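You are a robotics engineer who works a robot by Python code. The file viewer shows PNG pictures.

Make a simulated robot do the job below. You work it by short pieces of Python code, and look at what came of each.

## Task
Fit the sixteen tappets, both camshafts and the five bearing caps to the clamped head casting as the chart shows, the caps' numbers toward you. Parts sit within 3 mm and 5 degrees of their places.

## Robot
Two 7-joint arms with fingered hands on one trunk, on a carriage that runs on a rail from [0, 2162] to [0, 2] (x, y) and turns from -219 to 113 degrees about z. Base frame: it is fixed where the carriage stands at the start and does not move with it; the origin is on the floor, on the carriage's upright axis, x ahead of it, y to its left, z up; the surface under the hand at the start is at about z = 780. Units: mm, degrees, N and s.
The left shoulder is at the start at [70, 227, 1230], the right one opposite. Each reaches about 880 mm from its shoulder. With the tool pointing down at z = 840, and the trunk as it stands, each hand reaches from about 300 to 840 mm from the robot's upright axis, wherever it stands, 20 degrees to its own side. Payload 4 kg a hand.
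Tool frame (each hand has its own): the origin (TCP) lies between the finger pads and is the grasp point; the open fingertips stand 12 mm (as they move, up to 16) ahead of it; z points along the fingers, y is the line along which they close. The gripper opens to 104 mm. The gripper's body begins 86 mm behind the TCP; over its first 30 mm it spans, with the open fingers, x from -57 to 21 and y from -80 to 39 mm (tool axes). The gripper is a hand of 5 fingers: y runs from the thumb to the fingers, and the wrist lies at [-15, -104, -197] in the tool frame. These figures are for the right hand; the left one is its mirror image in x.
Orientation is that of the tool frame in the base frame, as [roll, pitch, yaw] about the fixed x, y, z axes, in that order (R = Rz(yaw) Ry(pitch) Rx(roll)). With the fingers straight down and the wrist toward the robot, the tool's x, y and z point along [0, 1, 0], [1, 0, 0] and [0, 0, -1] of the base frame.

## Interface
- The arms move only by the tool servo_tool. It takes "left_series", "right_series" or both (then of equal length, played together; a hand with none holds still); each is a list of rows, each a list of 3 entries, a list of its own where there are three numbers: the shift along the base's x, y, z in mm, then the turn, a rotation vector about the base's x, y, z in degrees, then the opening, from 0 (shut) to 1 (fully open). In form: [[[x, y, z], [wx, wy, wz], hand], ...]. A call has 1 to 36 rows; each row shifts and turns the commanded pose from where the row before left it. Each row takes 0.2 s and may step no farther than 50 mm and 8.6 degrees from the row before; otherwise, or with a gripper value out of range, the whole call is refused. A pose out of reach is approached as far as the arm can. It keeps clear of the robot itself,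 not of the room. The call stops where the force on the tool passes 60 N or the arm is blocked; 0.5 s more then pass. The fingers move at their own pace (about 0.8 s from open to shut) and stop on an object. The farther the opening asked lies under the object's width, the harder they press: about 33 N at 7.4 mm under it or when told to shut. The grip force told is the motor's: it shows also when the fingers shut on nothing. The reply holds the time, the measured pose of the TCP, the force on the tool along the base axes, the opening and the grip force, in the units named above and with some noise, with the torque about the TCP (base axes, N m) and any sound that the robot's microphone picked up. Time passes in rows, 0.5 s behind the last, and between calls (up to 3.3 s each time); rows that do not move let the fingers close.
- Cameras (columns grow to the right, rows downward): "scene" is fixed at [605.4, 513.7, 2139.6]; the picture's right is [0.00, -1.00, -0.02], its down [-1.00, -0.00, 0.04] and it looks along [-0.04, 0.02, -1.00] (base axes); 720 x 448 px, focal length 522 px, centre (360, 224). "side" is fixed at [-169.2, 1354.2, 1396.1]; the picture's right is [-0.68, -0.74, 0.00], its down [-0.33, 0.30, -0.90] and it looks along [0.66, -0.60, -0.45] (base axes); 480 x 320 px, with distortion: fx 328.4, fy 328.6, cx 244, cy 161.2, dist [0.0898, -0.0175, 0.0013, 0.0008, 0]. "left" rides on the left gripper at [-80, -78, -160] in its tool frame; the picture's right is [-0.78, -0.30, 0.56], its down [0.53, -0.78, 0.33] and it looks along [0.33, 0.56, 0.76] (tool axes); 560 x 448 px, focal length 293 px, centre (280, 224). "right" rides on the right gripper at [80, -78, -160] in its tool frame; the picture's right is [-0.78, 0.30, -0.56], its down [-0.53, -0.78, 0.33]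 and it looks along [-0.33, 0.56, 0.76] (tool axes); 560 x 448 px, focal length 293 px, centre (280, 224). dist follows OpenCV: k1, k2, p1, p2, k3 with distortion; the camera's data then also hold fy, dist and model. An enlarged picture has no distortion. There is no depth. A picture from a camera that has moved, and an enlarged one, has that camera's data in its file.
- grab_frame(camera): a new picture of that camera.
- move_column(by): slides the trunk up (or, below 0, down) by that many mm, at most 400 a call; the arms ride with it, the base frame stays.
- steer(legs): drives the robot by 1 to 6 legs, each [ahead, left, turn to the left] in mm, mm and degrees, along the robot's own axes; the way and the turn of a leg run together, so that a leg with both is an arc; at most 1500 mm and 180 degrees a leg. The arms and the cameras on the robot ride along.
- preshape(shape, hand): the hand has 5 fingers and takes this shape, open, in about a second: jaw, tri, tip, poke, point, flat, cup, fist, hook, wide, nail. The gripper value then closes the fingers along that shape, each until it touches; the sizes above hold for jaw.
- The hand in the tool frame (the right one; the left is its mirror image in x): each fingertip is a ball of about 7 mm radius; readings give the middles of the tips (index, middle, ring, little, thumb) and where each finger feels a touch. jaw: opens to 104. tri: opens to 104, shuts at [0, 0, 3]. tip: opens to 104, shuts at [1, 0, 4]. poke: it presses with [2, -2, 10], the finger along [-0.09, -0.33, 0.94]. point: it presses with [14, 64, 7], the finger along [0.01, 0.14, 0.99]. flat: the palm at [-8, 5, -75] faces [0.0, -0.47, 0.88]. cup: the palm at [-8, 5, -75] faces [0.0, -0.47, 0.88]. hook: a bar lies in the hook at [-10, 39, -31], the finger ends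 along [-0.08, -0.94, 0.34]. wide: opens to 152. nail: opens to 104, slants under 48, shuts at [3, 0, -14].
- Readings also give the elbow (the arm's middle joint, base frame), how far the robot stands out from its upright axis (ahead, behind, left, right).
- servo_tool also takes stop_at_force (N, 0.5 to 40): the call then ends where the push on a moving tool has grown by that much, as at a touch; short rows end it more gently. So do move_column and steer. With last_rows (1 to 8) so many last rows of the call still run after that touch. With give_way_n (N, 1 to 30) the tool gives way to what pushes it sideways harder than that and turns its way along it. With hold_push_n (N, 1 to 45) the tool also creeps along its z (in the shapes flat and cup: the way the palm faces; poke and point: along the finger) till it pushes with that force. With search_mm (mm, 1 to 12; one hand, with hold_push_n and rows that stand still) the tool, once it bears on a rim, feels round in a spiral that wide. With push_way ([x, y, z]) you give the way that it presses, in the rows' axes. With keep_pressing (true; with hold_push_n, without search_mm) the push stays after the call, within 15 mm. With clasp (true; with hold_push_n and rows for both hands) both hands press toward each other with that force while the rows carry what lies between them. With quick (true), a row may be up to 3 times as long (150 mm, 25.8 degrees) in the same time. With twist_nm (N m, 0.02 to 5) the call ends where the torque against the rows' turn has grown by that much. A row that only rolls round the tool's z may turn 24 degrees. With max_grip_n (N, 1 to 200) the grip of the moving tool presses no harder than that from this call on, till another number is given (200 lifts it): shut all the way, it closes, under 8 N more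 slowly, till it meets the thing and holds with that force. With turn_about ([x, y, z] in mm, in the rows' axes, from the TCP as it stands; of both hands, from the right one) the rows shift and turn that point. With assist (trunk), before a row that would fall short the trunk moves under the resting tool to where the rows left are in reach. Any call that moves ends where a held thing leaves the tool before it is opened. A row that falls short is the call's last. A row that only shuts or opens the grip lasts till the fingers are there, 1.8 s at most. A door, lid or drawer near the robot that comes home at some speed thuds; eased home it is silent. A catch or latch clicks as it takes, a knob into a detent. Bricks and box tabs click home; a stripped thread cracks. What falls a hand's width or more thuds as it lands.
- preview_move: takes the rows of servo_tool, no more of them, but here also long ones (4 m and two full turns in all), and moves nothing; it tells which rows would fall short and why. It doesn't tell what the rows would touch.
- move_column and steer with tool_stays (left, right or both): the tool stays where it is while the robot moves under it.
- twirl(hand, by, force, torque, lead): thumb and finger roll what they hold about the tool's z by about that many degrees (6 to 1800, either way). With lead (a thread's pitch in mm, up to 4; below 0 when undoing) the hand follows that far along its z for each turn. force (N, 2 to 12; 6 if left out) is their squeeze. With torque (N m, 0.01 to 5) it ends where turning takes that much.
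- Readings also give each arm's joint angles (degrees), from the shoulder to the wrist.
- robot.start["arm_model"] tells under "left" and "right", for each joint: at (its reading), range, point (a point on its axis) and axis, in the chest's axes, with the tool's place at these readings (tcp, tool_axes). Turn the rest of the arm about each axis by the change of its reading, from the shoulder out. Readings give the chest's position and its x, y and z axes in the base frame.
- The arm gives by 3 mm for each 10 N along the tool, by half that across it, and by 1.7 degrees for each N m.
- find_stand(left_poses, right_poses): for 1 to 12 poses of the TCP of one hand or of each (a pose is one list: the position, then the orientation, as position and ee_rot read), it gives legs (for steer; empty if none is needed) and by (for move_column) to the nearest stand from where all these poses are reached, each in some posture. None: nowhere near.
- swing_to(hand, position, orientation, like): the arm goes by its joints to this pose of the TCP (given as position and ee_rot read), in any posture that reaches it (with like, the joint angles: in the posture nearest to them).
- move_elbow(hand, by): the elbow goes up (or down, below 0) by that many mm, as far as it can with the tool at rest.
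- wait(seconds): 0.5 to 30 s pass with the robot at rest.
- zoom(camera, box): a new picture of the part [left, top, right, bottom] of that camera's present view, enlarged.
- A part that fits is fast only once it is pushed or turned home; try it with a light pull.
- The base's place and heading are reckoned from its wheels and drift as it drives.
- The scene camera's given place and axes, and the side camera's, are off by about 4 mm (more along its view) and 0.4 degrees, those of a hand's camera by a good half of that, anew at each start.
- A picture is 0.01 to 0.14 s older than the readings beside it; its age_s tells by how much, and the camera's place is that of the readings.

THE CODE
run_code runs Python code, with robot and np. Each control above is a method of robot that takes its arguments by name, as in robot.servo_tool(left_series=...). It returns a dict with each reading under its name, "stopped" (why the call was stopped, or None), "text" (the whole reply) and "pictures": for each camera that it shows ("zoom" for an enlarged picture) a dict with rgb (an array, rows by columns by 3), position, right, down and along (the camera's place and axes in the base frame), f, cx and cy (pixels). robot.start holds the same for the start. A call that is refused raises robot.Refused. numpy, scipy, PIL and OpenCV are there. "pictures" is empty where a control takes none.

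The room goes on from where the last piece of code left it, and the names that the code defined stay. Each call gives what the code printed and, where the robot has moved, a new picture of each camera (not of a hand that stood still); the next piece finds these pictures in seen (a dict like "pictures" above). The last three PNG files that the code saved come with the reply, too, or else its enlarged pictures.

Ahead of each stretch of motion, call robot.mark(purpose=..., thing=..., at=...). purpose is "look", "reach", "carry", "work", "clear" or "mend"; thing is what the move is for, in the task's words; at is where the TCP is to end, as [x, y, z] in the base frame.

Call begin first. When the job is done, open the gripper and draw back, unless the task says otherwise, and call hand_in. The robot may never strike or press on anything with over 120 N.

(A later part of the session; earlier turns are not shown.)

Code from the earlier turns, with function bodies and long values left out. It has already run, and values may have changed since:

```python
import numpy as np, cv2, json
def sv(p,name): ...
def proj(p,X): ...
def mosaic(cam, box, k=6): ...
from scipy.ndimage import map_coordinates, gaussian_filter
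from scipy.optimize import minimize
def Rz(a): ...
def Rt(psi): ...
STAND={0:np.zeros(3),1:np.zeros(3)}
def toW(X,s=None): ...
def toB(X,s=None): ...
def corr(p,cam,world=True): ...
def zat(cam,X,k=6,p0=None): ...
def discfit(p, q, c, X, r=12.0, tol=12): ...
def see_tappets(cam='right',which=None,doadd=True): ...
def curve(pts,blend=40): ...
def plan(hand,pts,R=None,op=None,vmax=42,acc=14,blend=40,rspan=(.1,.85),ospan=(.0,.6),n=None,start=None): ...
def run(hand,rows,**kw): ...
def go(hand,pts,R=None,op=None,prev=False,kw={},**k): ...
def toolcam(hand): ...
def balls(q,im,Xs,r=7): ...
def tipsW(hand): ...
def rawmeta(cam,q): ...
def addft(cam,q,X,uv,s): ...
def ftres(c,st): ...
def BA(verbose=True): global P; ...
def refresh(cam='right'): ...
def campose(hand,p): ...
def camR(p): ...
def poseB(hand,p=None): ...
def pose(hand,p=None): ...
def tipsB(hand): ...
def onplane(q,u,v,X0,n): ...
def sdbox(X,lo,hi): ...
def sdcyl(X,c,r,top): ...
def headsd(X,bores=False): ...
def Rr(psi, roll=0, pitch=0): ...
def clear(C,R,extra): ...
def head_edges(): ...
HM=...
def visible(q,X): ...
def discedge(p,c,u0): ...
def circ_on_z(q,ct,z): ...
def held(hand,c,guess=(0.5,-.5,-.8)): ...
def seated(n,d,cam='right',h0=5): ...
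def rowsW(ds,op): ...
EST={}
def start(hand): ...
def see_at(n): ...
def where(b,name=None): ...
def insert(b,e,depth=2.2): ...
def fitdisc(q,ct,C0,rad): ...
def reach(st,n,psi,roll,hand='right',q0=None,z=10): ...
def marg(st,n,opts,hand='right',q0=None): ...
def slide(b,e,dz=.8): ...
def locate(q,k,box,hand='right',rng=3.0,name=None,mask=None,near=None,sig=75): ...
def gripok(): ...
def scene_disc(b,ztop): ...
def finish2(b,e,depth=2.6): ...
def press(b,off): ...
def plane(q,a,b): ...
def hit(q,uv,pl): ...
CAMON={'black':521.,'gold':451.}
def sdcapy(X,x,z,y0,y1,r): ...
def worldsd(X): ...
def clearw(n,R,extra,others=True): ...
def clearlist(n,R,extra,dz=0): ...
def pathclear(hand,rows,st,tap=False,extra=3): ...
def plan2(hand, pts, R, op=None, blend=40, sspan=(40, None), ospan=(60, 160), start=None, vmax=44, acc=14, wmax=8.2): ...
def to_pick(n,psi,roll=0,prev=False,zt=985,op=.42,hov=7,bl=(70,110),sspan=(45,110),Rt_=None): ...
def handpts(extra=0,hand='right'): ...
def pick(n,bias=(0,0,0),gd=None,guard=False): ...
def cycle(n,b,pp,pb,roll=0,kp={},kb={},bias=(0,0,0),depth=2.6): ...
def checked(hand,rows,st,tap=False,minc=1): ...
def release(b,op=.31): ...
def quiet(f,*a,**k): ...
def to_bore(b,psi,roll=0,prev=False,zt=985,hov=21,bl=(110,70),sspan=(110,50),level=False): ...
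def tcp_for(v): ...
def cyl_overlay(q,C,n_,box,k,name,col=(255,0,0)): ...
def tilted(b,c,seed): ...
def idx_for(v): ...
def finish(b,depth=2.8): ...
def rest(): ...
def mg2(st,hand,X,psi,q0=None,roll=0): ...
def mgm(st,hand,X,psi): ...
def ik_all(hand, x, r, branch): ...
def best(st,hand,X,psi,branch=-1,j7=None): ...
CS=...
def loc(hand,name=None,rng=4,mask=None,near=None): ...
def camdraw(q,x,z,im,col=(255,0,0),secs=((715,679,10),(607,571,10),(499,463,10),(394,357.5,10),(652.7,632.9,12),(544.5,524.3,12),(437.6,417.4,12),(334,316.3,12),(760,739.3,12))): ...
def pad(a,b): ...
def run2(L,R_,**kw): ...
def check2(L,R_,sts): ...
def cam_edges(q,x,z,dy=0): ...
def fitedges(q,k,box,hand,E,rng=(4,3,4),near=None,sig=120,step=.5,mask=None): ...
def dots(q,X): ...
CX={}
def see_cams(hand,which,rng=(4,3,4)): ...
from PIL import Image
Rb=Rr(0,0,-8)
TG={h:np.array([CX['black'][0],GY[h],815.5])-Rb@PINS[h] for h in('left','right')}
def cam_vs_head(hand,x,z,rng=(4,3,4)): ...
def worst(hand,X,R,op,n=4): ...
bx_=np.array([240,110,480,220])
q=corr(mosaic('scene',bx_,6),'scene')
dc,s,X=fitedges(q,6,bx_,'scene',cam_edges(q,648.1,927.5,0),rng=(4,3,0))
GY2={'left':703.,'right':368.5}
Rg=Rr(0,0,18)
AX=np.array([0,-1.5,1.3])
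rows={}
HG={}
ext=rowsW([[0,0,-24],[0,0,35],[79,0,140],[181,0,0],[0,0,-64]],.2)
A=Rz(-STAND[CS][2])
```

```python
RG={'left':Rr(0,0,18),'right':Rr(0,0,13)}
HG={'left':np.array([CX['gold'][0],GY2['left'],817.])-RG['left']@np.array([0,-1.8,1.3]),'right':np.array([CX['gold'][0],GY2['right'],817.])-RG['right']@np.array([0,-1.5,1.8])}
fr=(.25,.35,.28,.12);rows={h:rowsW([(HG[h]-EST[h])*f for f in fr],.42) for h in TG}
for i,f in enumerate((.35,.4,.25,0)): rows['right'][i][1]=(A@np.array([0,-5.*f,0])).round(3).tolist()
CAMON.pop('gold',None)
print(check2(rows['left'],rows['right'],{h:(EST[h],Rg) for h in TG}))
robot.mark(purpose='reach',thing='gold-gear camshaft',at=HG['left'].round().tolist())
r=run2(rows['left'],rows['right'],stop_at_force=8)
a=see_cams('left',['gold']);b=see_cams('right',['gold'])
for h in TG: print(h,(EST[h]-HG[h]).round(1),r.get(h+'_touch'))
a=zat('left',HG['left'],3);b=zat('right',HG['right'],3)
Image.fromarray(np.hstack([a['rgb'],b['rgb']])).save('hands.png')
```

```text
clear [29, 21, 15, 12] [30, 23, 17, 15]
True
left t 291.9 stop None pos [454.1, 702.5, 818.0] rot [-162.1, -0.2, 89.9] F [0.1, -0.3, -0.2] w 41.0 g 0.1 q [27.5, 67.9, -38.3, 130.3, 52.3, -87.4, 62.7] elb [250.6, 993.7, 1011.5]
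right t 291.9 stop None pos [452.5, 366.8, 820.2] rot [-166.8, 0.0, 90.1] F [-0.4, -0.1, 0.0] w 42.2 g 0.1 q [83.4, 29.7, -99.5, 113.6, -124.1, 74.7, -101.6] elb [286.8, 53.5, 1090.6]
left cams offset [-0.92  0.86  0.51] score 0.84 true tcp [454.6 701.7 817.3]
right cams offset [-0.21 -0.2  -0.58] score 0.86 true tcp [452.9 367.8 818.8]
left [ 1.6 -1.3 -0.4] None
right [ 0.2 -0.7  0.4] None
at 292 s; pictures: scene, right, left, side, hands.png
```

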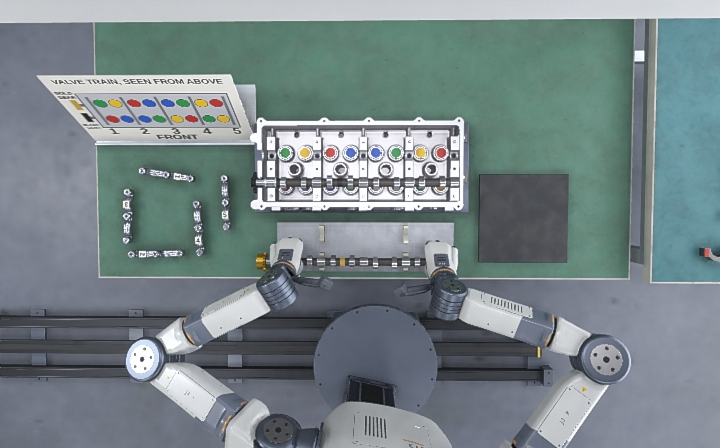

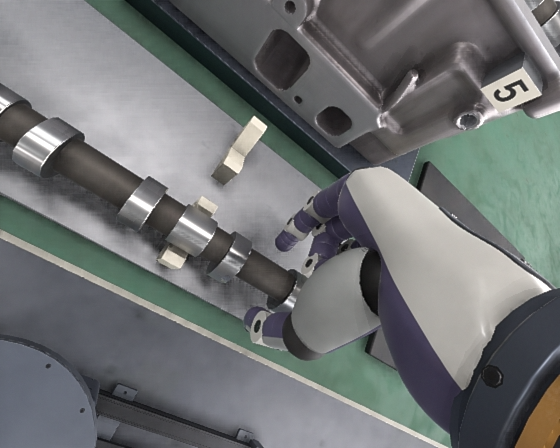

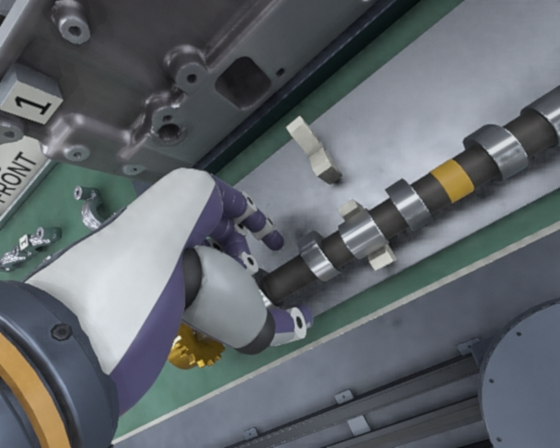

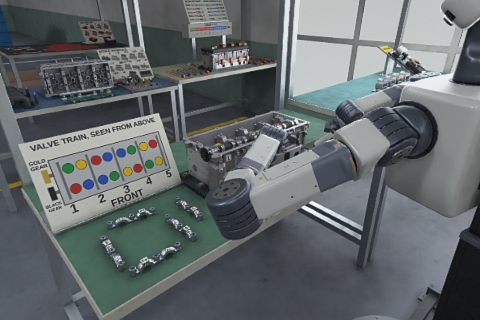

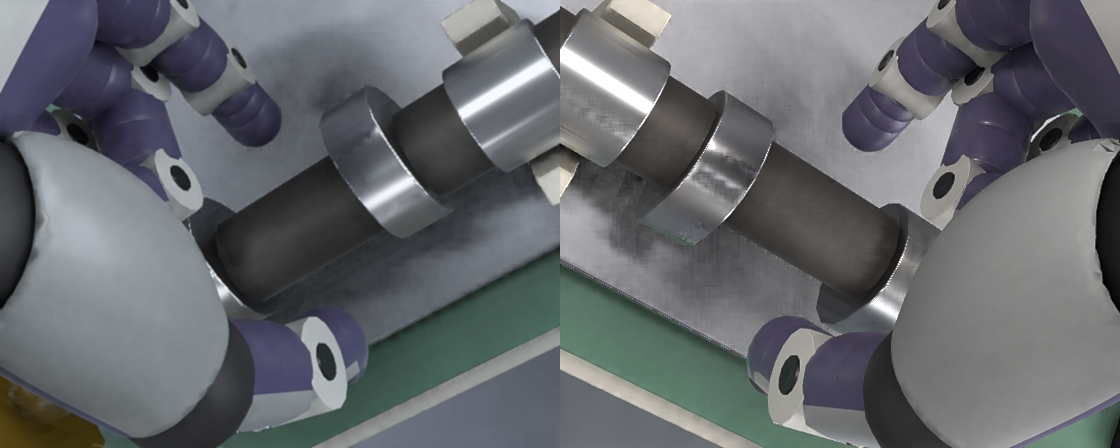

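```python
robot.mark(purpose='reach',thing='gold-gear camshaft',at=HG['left'].round().tolist())
dL=np.array([-1.3,.5,.2]);dR=np.array([0,.6,-.4])
r=run2(rowsW([dL],.27)+rowsW([[0,0,0]],0),rowsW([dR],.27)+rowsW([[0,0,0]],0),max_grip_n=30);EST['left']=EST['left']+dL;EST['right']=EST['right']+dR
ok=all(10<r[h+'_grip_width']<16 and r[h+'_touch'][0] and r[h+'_touch'][4] and abs(r[h+'_touch'][0][2]-r[h+'_touch'][4][2])<4 for h in TG);print(ok)
if ok:
    robot.mark(purpose='carry',thing='gold-gear camshaft',at=[713,702,929])
    ds=[[0,0,3],[0,0,5],[0,0,7],[0,0,7],[0,0,4]];r=run2(rowsW(ds,0),rowsW(ds,0))
    for h in TG: EST[h]=EST[h]+np.sum(ds,0);print(h,r[h+'_fingertips'][0],r[h+'_fingertips'][4],r[h+'_ft_torque'],pose(h)[0].round(1))
a=zat('left',EST['left'],3);b=zat('right',EST['right'],3)
Image.fromarray(np.hstack([a['rgb'],b['rgb']])).save('hands.png')
```

```text
left t 294.5 stop None pos [451.4, 702.8, 817.1] rot [-162.0, -0.4, 90.0] F [-2.8, 0.7, -0.7] w 8.1 g 29.7 q [27.2, 68.0, -38.4, 130.6, 52.1, -87.3, 63.0] elb [253.6, 993.9, 1011.7]
right t 294.5 stop None pos [453.2, 368.1, 817.9] rot [-166.8, 0.0, 90.1] F [-1.3, -0.1, 0.0] w 8.4 g 30.3 q [83.4, 29.5, -99.5, 113.6, -124.2, 74.8, -101.5] elb [287.6, 56.1, 1089.6]
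  ! left_touch: [[-0.5, 6.5, 3.7], -, -, -, [0.1, -12.0, 1.2]]
  ! right_touch: [[1.2, 7.4, 3.2], -, -, -, [0.1, -12.2, 1.6]]
False
at 295 s; pictures: scene, right, left, side, hands.png
```

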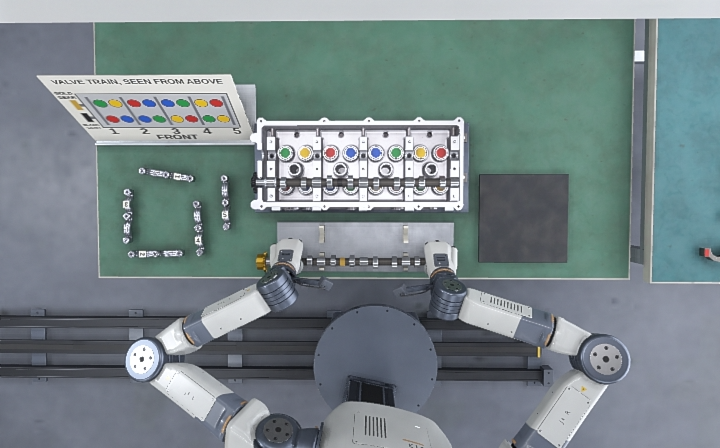

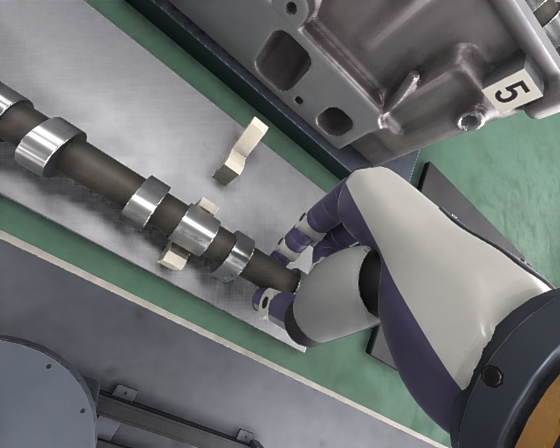

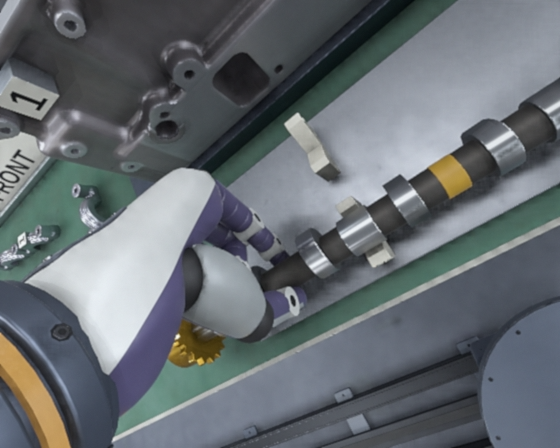

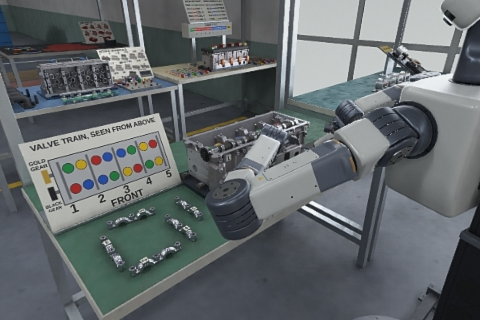

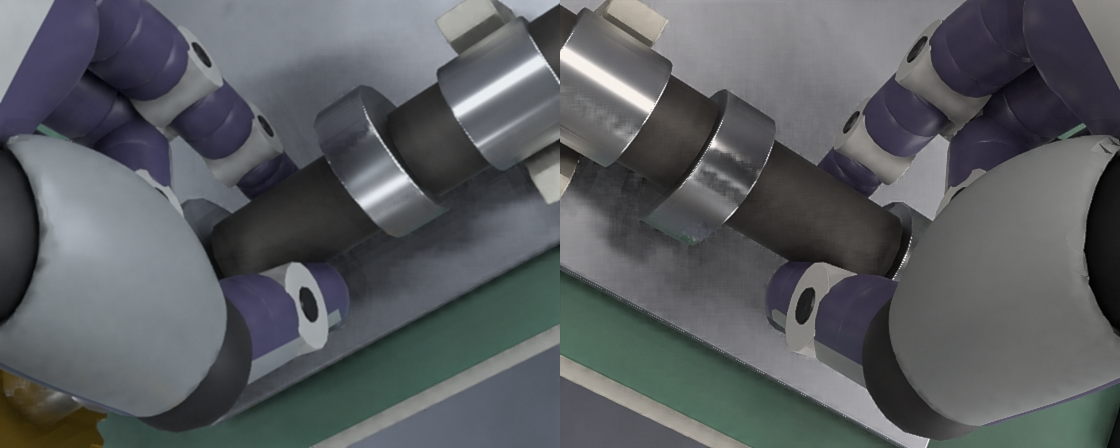

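```python
for h in TG: print(h,r[h+'_fingertips'][0],r[h+'_fingertips'][4])
robot.mark(purpose='carry',thing='gold-gear camshaft',at=[713,702,929])
ds=[[0,0,3],[0,0,5],[0,0,7],[0,0,7],[0,0,4]];r=run2(rowsW(ds,0),rowsW(ds,0))
for h in TG: EST[h]=EST[h]+np.sum(ds,0);print(h,r[h+'_fingertips'][0],r[h+'_fingertips'][4],r[h+'_ft_torque'],pose(h)[0].round(1))
a=zat('left',EST['left'],3);b=zat('right',EST['right'],3)
Image.fromarray(np.hstack([a['rgb'],b['rgb']])).save('hands.png')
```

```text
left [-1.7, 10.5, 3.8] [-0.2, -16.8, 3.6]
right [1.2, 9.6, 4.0] [0.1, -16.3, 3.7]
left t 295.9 stop None pos [454.4, 703.3, 845.0] rot [-162.1, -0.2, 90.0] F [-0.3, -2.4, -9.6] w 8.1 g 29.8 q [30.2, 68.6, -36.2, 131.8, 56.2, -90.7, 62.6] elb [256.9, 994.6, 1020.3]
right t 295.9 stop None pos [453.2, 367.9, 846.0] rot [-166.8, -0.1, 90.1] F [0.3, 2.2, -6.1] w 8.1 g 29.9 q [85.9, 29.9, -97.6, 114.8, -120.7, 76.8, -102.1] elb [287.2, 56.0, 1105.0]
  ! left_touch: [[-1.1, 7.4, 2.8], -, -, -, [0.6, -10.5, 1.2]]
  ! right_touch: [[0.4, 8.0, 1.0], -, -, -, [-0.1, -11.1, -0.2]]
left [-1.6, 11.0, 6.0] [0.3, -16.0, 1.8] [0.02, 0.01, -0.01] [454.9 702.4 844.3]
right [1.2, 9.6, 4.0] [-0.1, -15.0, 3.4] [-0.02, -0.04, -0.02] [454.1 368.5 846.3]
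at 296 s; pictures: scene, right, left, side, hands.png
```

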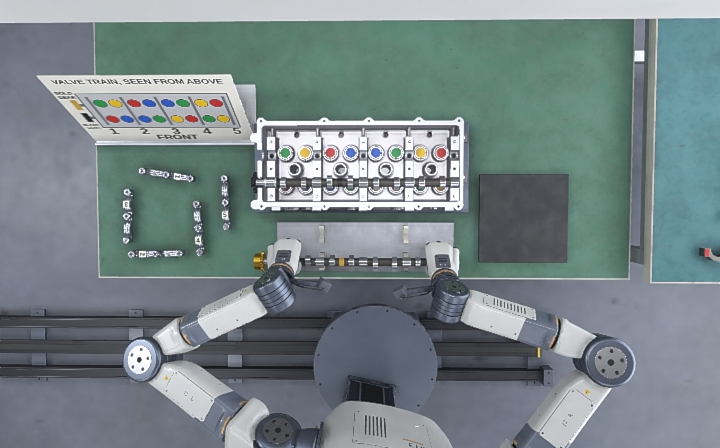

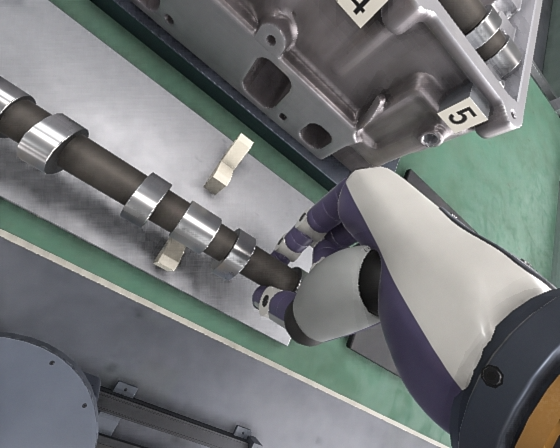

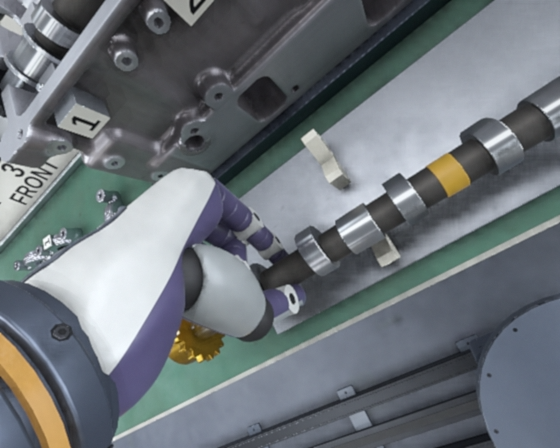

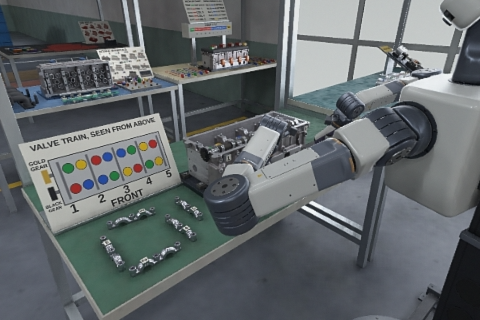

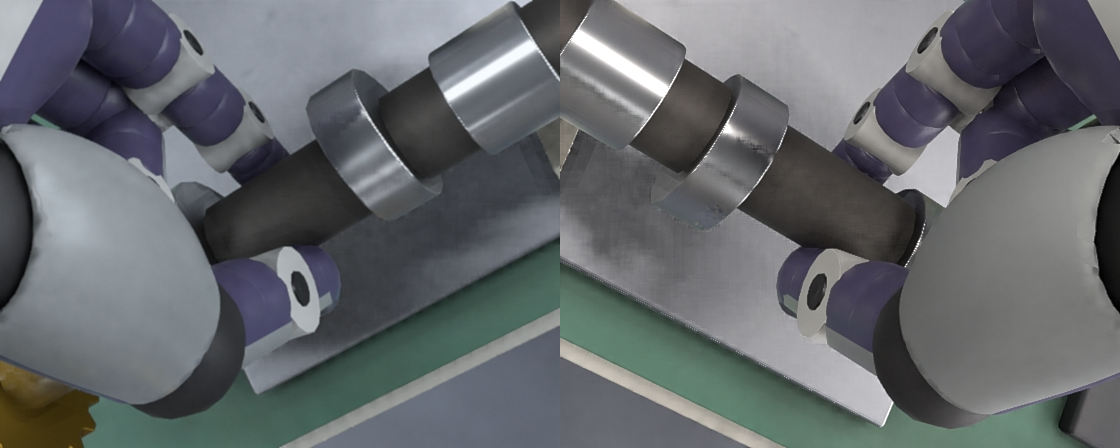

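```python
c0=np.array([CX['gold'][0]+1,0,844.])
rw=plan2('left',[[480,0,1002],[711.3,0,1002],[711.3,0,970]],Rg,0,blend=55,sspan=(10,10),start=(c0,Rg),vmax=32,acc=8)
A=Rz(STAND[CS][2]);c=c0.copy();out=[]
for row in rw:
    c=c+A@np.array(row[0]);out.append((int(c[0]),int(c[2]),int(np.hypot(max(578-c[0],0),max(c[2]-940,0))-25),int(np.hypot(c[0]-648,c[2]-928)-50)))
print(out)
if check2(rw,rw,{h:(EST[h],RG[h]) for h in TG}):
    robot.mark(purpose='carry',thing='gold-gear camshaft',at=[713,702,929])
    r=run2(rw,rw)
    for h in TG: EST[h]=EST[h]+c-c0
    cl,A_=cam_vs_head('left',711.3,970);cr,B_=cam_vs_head('right',711.3,970)
    Image.fromarray(np.hstack([A_,B_])).resize((1600,int(1600*A_.shape[0]/2/A_.shape[1]))).save('hands.png')
    bx_=np.array([240,110,480,220]);q=corr(mosaic('scene',bx_,6),'scene')
    dc,s,X=fitedges(q,6,bx_,'scene',cam_edges(q,711.3,(cl[2]+cr[2])/2,0),rng=(4,3,0));print('scene cam',dc.round(2),s)
```

```text
[(452, 849, 100, 160), (455, 863, 97, 153), (459, 884, 93, 143), (464, 912, 88, 134), (469, 943, 83, 129), (479, 973, 79, 124), (501, 995, 69, 111), (532, 1001, 52, 87), (563, 1001, 38, 62), (595, 1001, 36, 40), (626, 1001, 36, 27), (658, 1001, 36, 24), (686, 998, 33, 30), (704, 987, 22, 32), (710, 975, 10, 28), (711, 970, 5, 25)]
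clear [46, 53, 60, 60, 65, 70, 74, 61, 51, 49, 49, 57, 63, 55, 45, 39] [47, 55, 67, 68, 71, 74, 76, 64, 52, 50, 50, 57, 65, 56, 45, 40]
left t 299.6 stop None pos [711.7, 703.4, 969.9] rot [-161.7, -0.2, 90.0] F [0.6, 1.8, -9.4] w 8.0 g 29.8 q [77.0, 42.5, -54.0, 70.6, 60.4, -95.7, 30.6] elb [412.2, 866.0, 1077.0]
right t 299.6 stop None pos [712.2, 368.0, 971.5] rot [-166.5, 0.0, 90.1] F [0.2, -1.8, -6.5] w 7.9 g 30.1 q [94.9, -2.8, -86.9, 34.6, -100.0, 74.4, -153.4] elb [357.4, 231.6, 1157.6]
  ! left_touch: [[0.2, 9.6, 3.3], -, -, -, [0.2, -10.0, 2.4]]
  ! right_touch: [[2.9, 9.4, -13.8], [-10.5, 4.7, -30.4], -, -, [2.4, -6.9, -7.5]]
head offset [ 0.75  0.84 -0.15] (plain [ 0.69  0.94 -0.31] ) rot [ 0.04 -0.01 -0.08] score 0.546 n 1043
left tcp [712.3 701.9 970.2] cam x,dy,z [714.     1.45 970.22] score 0.72
head offset [ 0.29  1.11 -2.12] (plain [ 0.28  1.1  -2.23] ) rot [-0.04 -0.    0.01] score 0.591 n 1038
right tcp [712.5 367.8 972.1] cam x,dy,z [707.09   1.04 969.55] score 0.47
scene cam [-1.37  1.04 -0.  ] 0.525253889574887
at 300 s; pictures: scene, right, left, side, hands.png
```

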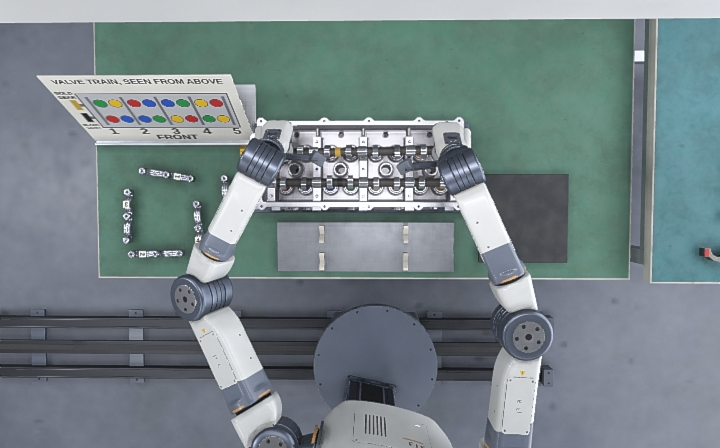

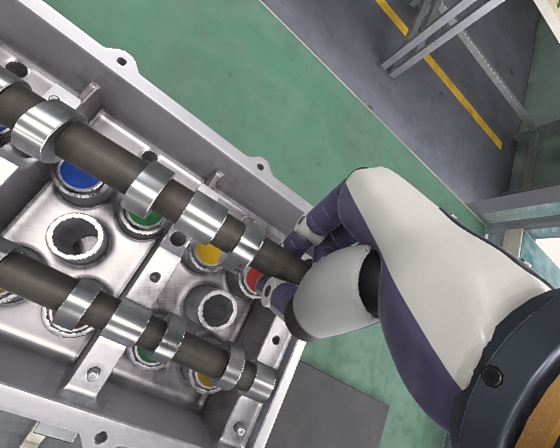

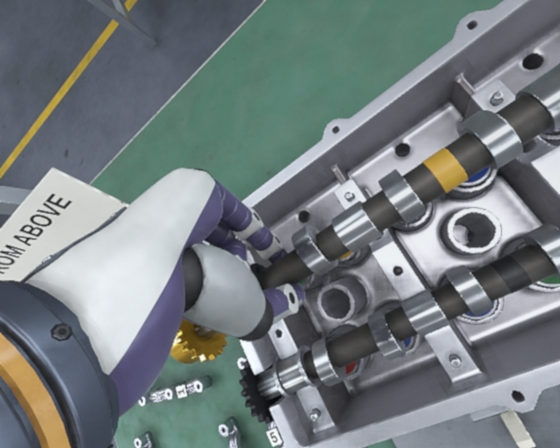

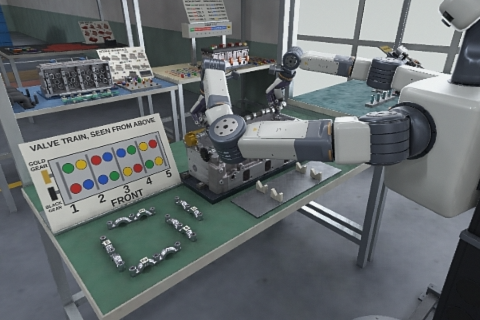

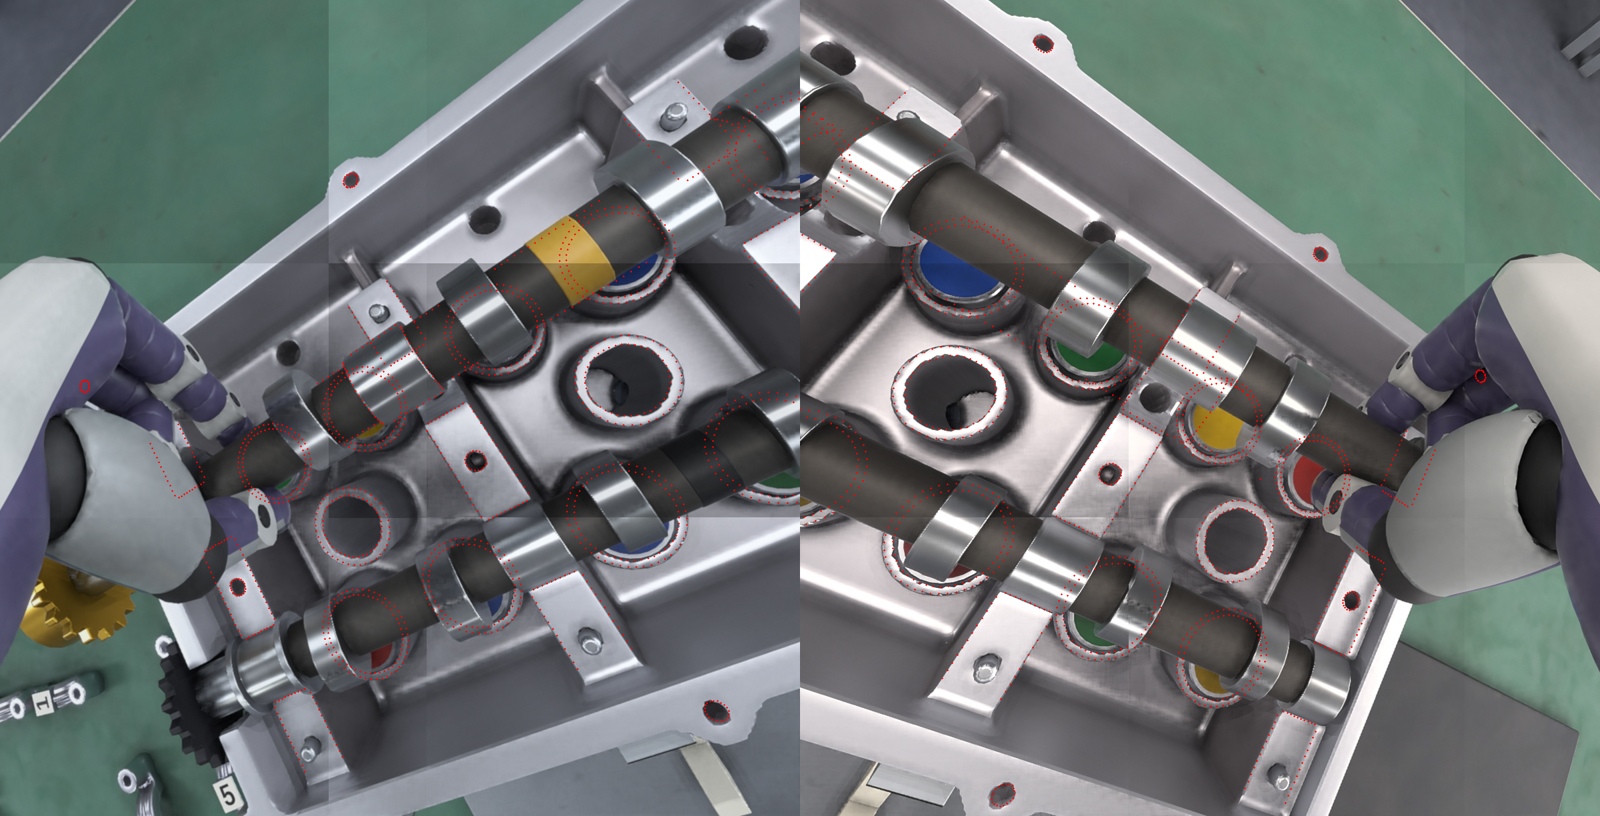

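```python
def campics():
    out=[]
    for hand in('left','right'):
        bx_=np.array([0,40,400,448]) if hand=='right' else np.array([160,40,560,448]);q=corr(mosaic(hand,bx_,3),hand);X0=pose(hand)[0]
        d=locate(q,3,bx_,hand,rng=4,near=X0);q['position']=q['position']-d;EST[hand]=X0-d;out.append((q,3,bx_,hand))
    bx_=np.array([240,110,480,220]);q=corr(mosaic('scene',bx_,6),'scene');q['position']=q['position']-np.array([-.22,-.24,0]);out.append((q,6,bx_,'scene'))
    return out
def camfit(pics,x0,spread=(3,4,3,8,1.5),n=1500,name='hands.png'):
    # x0 = (x left, z left, x right, z right, dy) at y 702 and 368
    data=[]
    for q,k,box,hand in pics:
        g=gaussian_filter(np.log(cv2.cvtColor(q['rgb'],cv2.COLOR_RGB2GRAY).astype(np.float32)+15),1.5);gy,gx=np.gradient(g)
        E=cam_edges(q,(x0[0]+x0[2])/2,(x0[1]+x0[3])/2,0);X=E[:,:3]-[(x0[0]+x0[2])/2,0,(x0[1]+x0[3])/2];Tn=E[:,3:]
        data.append([q,gx,gy,X,Tn,k,box,hand])
    def place(X,p):
        t=(702-X[:,1])/334;tz=(p[3]-p[1])/334;tx=(p[2]-p[0])/334
        return X+np.stack([p[0]+t*(p[2]-p[0]),p[4]+X[:,2]*tz+X[:,0]*tx,p[1]+t*(p[3]-p[1])],1)
    for D in data:
        q,gx,gy,X,Tn,k,box,hand=D;Y=place(X,x0);U=proj(q,Y);H,W=gx.shape
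        ok=((Y-q['position'])@q['along']>30)&(U[:,0]>25)&(U[:,0]<W-25)&(U[:,1]>25)&(U[:,1]<H-25)
        if hand!='scene':
            hm=HM.copy()
            if hand=='left': hm[:,0]=560-hm[:,0]
            ok&=np.array([cv2.pointPolygonTest(hm,(float(a),float(b)),False)<0 for a,b in U/k+box[:2]])
        X,Tn,Y=X[ok],Tn[ok],Y[ok];t=proj(q,Y+.1*Tn)-proj(q,Y);t/=np.linalg.norm(t,axis=1)[:,None];D[3]=X;D[4]=np.stack([-t[:,1],t[:,0]],1)
    def each(p):
        o=[]
        for q,gx,gy,X,nn,k,box,hand in data:
            U=proj(q,place(X,p))-.5;a=map_coordinates(gx,[U[:,1],U[:,0]],order=1)*nn[:,0]+map_coordinates(gy,[U[:,1],U[:,0]],order=1)*nn[:,1];o.append(np.tanh(np.abs(a)/.06).mean())
        return np.array(o)
    f=lambda p:-each(p).sum();rs=np.random.RandomState(0);C=sorted((f(p),tuple(p)) for p in np.array(x0)+rs.uniform(-1,1,(n,5))*spread)
    best=min((minimize(f,np.array(c[1]),method='Nelder-Mead',options=dict(initial_simplex=np.vstack([c[1],np.array(c[1])+.6*np.eye(5)]),xatol=.03,fatol=1e-4)) for c in C[:10]),key=lambda s:s.fun)
    print('cam xl,zl,xr,zr,dy',best.x.round(2),'scores',each(best.x).round(2))
    ims=[dots(D[0],place(D[3],best.x)) for D in data[:2]];im=np.hstack(ims);Image.fromarray(im).resize((1600,int(1600*im.shape[0]/im.shape[1]))).save(name)
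    return best.x
pics=campics();cf=camfit(pics,np.array([711.5,970,714,983,1.]));print(EST)
print(r['right_fingertips'])
sv(zat('right',EST['right']+[0,0,10],3),'z.png')
```

```text
head offset [ 0.75  0.85 -0.16] (plain [ 0.69  0.95 -0.31] ) rot [ 0.04 -0.01 -0.08] score 0.547 n 1043
head offset [ 0.3  1.1 -2.1] (plain [ 0.29  1.1  -2.22] ) rot [-0.03 -0.01  0.  ] score 0.591 n 1038
cam xl,zl,xr,zr,dy [7.1262e+02 9.6989e+02 7.1737e+02 9.8511e+02 9.6000e-01] scores [0.76 0.77 0.61]
{'right': array([712.45087916, 367.79417472, 972.07616257]), 'left': array([712.30067713, 701.94110339, 970.24016341])}
[[2.8, 1.8, 0.3], [-7.3, -1.5, -59.2], [-25.2, -3.8, -66.3], [-37.0, -5.3, -69.7], [1.6, -8.5, 0.5]]
at 300 s; pictures: hands.png, z.png
```

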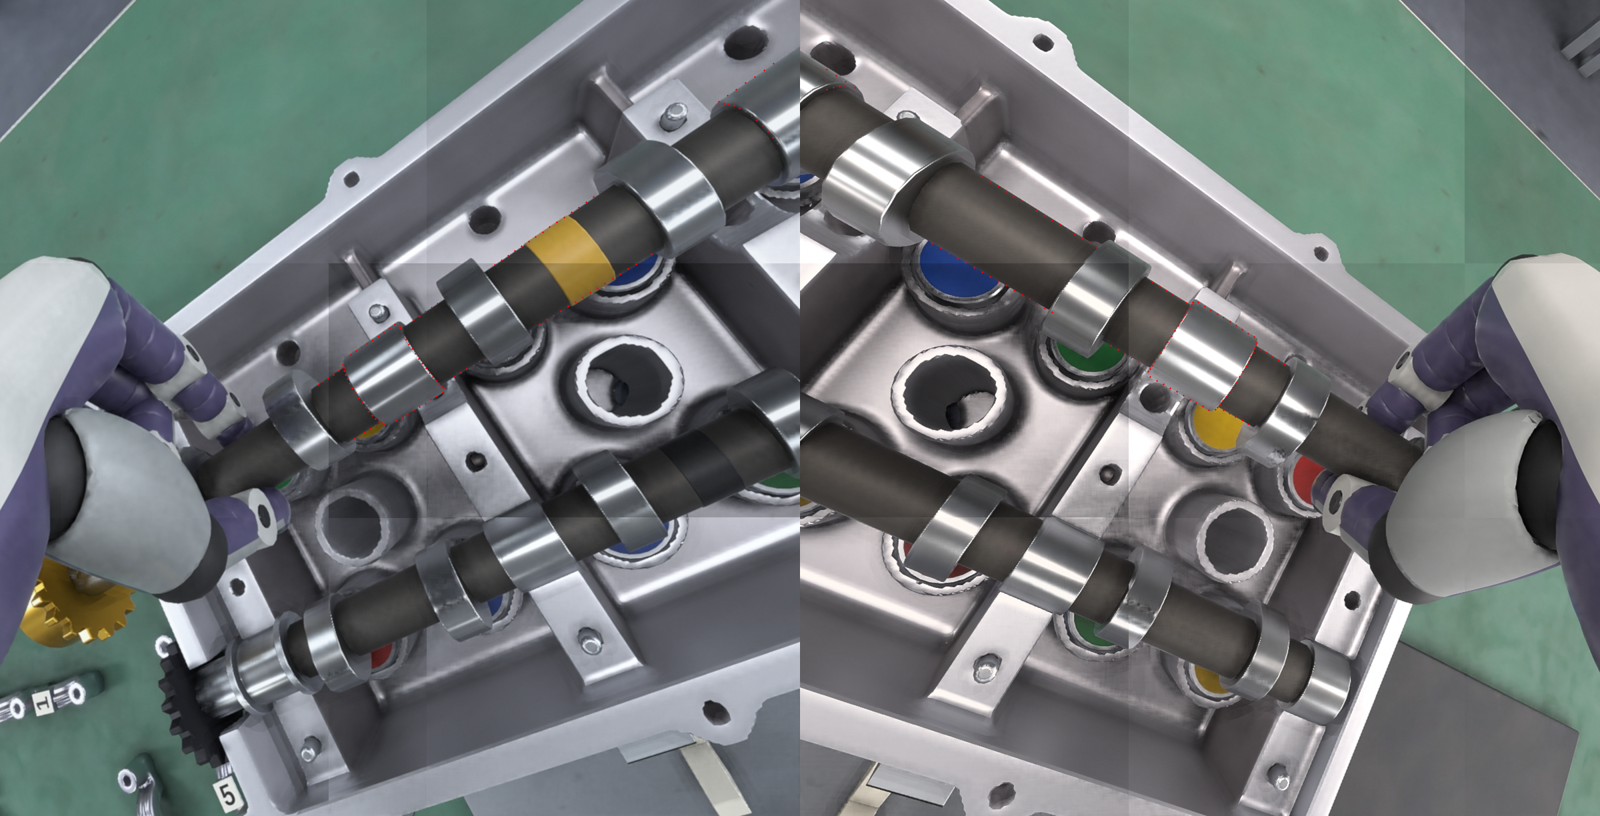

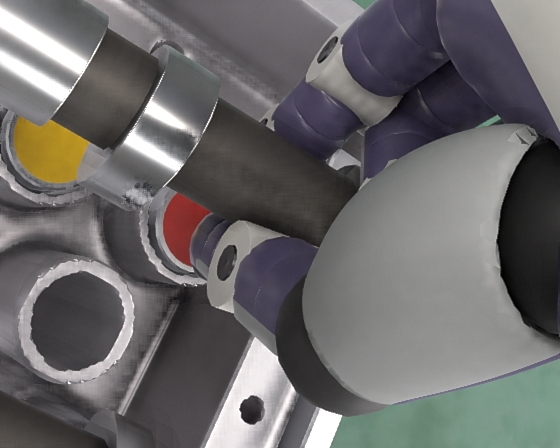

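```python
DL=np.array([711.7-cf[0],-1.0,935-cf[1]]);DR=np.array([715.5-cf[2],-1.0,945.5-cf[3]]);print(DL,DR)
fz=np.array([4,5,5,5,5,4,3,2,2]);fz=fz/fz.sum();fx=np.array([.4,.4,.2]+[0]*6)
mk=lambda D:rowsW([[D[0]*a,D[1]*a,D[2]*b] for a,b in zip(fx,fz)],0)
robot.mark(purpose='carry',thing='gold-gear camshaft',at=[712,701,935])
r=run2(mk(DL),mk(DR),stop_at_force=5)
pics=campics();cf=camfit(pics,np.array([711.7,935,715.5,945.5,0]));print(EST)
print(r['right_fingertips'],r['left_fingertips'])
```

```text
[ -0.91993342  -1.         -34.887969  ] [ -1.86938041  -1.         -39.61419932]
left t 302.0 stop None pos [711.4, 702.7, 933.9] rot [-161.7, -0.2, 90.0] F [0.3, 2.0, -10.3] w 8.0 g 29.5 q [73.0, 43.0, -54.1, 71.6, 59.4, -92.2, 31.3] elb [408.0, 870.7, 1063.0]
right t 302.0 stop None pos [711.0, 367.0, 929.6] rot [-166.5, -0.1, 90.1] F [1.0, -2.4, -5.9] w 7.7 g 30.5 q [91.5, -1.4, -88.4, 37.6, -101.4, 71.1, -151.2] elb [357.5, 224.8, 1135.1]
  ! left_touch: [[-0.8, 9.0, 3.1], -, -, -, [-0.1, -9.5, 2.7]]
  ! right_touch: [[3.3, 10.1, -13.8], [-9.9, 5.7, -29.7], -, -, [2.5, -7.1, -8.5]]
head offset [0.43 0.3  0.21] (plain [0.47 0.29 0.22] ) rot [ 0.01 -0.04  0.  ] score 0.528 n 938
head offset [ 0.73  1.25 -0.6 ] (plain [ 0.63  1.2  -0.74] ) rot [-0.    0.    0.12] score 0.535 n 883
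cam xl,zl,xr,zr,dy [7.1283e+02 9.3217e+02 7.1498e+02 9.4696e+02 3.7000e-01] scores [0.78 0.8  0.62]
{'right': array([710.83172817, 367.24649356, 931.32634894]), 'left': array([712.09480415, 701.58215922, 933.3533067 ])}
[[2.8, 1.8, 0.3], [-7.3, -1.5, -59.2], [-25.2, -3.8, -66.3], [-37.0, -5.3, -69.7], [1.6, -8.5, 0.5]] [[-1.2, 12.5, 4.5], [8.9, -2.1, -58.9], [24.9, -4.1, -66.0], [37.5, -5.7, -71.2], [-0.2, -14.3, 1.4]]
at 302 s; pictures: scene, right, left, side, hands.png
```

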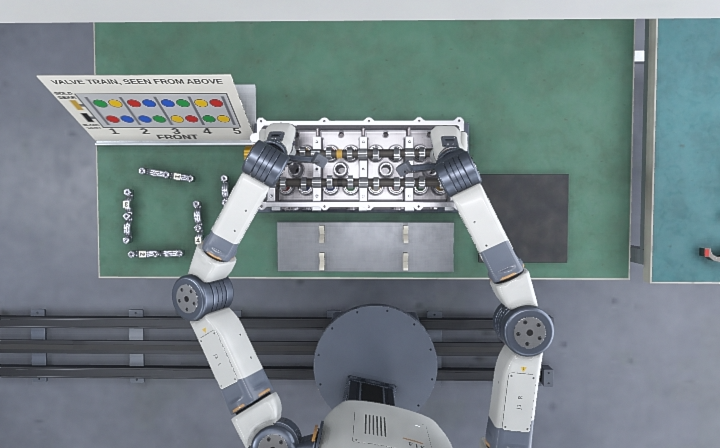

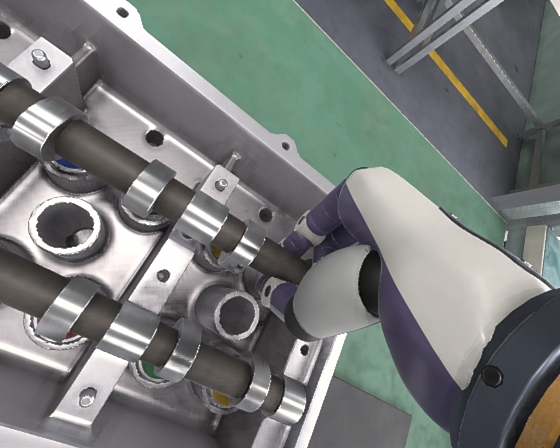

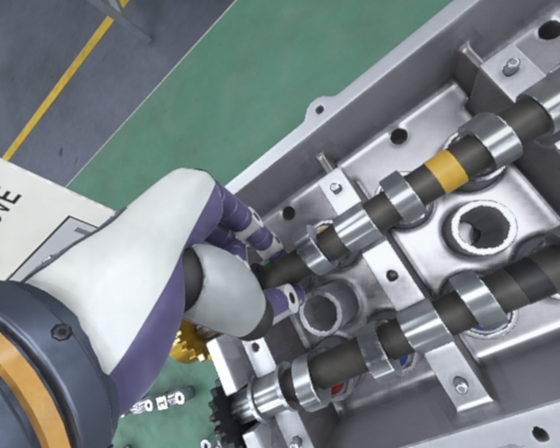

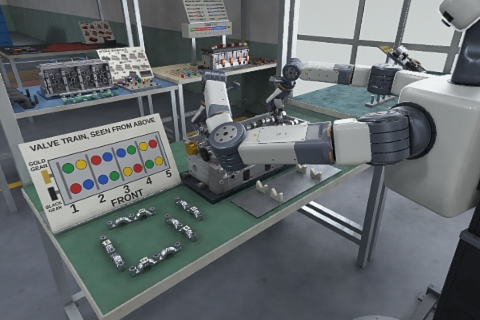

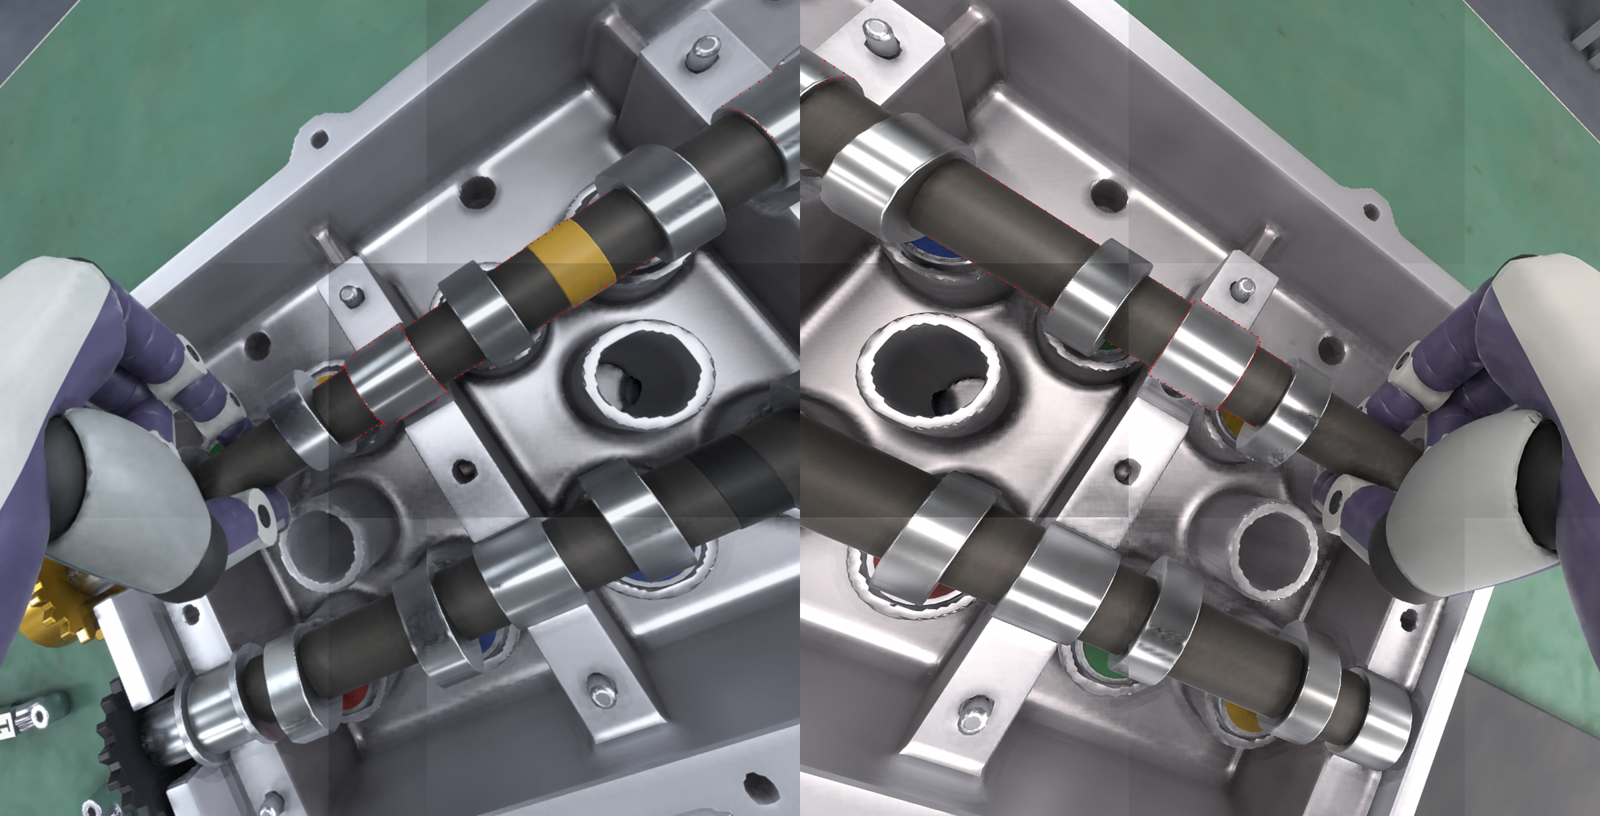

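```python
robot.mark(purpose='carry',thing='gold-gear camshaft',at=[712,701,931])
R_=rowsW([[.5,0,-.4]],.07)+rowsW([[.5,-.2,-.4]],.105)+rowsW([[.4,-.2,0]],.14)+rowsW([[0,0,0]],.14)+rowsW([[0,0,0]],.175)+rowsW([[0,0,0]],.175)+rowsW([[0,0,.5]],.21)
L=rowsW([[-.4,0,0],[-.4,-.2,0],[-.2,-.2,-.4],[0,0,-.5],[0,0,-.6],[0,0,-.6],[0,0,-.5]],0)
r=run2(L,R_)
pics=campics();cf=camfit(pics,np.array([711.7,929,712,932,0]),spread=(2,3,3,6,1.5));print(EST)
print(r['right_fingertips'],r['left_fingertips'])
```

```text
left t 304.8 stop None pos [708.6, 701.8, 932.9] rot [-161.7, -0.2, 90.1] F [0.6, 0.3, -9.9] w 8.0 g 29.9 q [72.8, 43.2, -54.0, 72.4, 59.4, -92.4, 31.8] elb [404.6, 870.7, 1060.7]
right t 304.8 stop None pos [710.6, 366.0, 930.4] rot [-166.7, -0.1, 90.1] F [0.0, 0.2, 0.9] w 24.3 g 0.2 q [91.4, -1.1, -88.5, 38.2, -101.6, 71.0, -150.9] elb [357.9, 221.1, 1136.9]
  ! left_touch: [[-0.9, 9.1, 3.4], -, -, -, [-0.3, -10.1, 2.1]]
  ! right_touch: [-, -, -, -, [-0.2, -20.4, 12.4]]
head offset [-0.82  0.96 -1.68] (plain [-0.76  0.92 -1.39] ) rot [ 0.   -0.03 -0.03] score 0.561 n 927
head offset [ 0.19  0.55 -0.65] (plain [ 0.21  0.55 -0.42] ) rot [ 0.03 -0.01  0.03] score 0.554 n 882
cam xl,zl,xr,zr,dy [709.72 933.29 710.57 929.08  -1.02] scores [0.74 0.77 0.59]
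{'right': array([709.78093391, 367.16322774, 930.84003397]), 'left': array([708.9924453 , 700.61248152, 933.88564138])}
[[0.5, 18.3, 4.3], [-8.4, -3.5, -48.2], [-24.7, -7.0, -54.5], [-37.5, -7.7, -61.4], [0.3, -18.8, 2.7]] [[-1.2, 12.5, 4.5], [8.9, -2.1, -58.9], [24.9, -4.1, -66.0], [37.5, -5.7, -71.2], [-0.6, -14.1, 1.8]]
at 305 s; pictures: scene, right, left, side, hands.png
```

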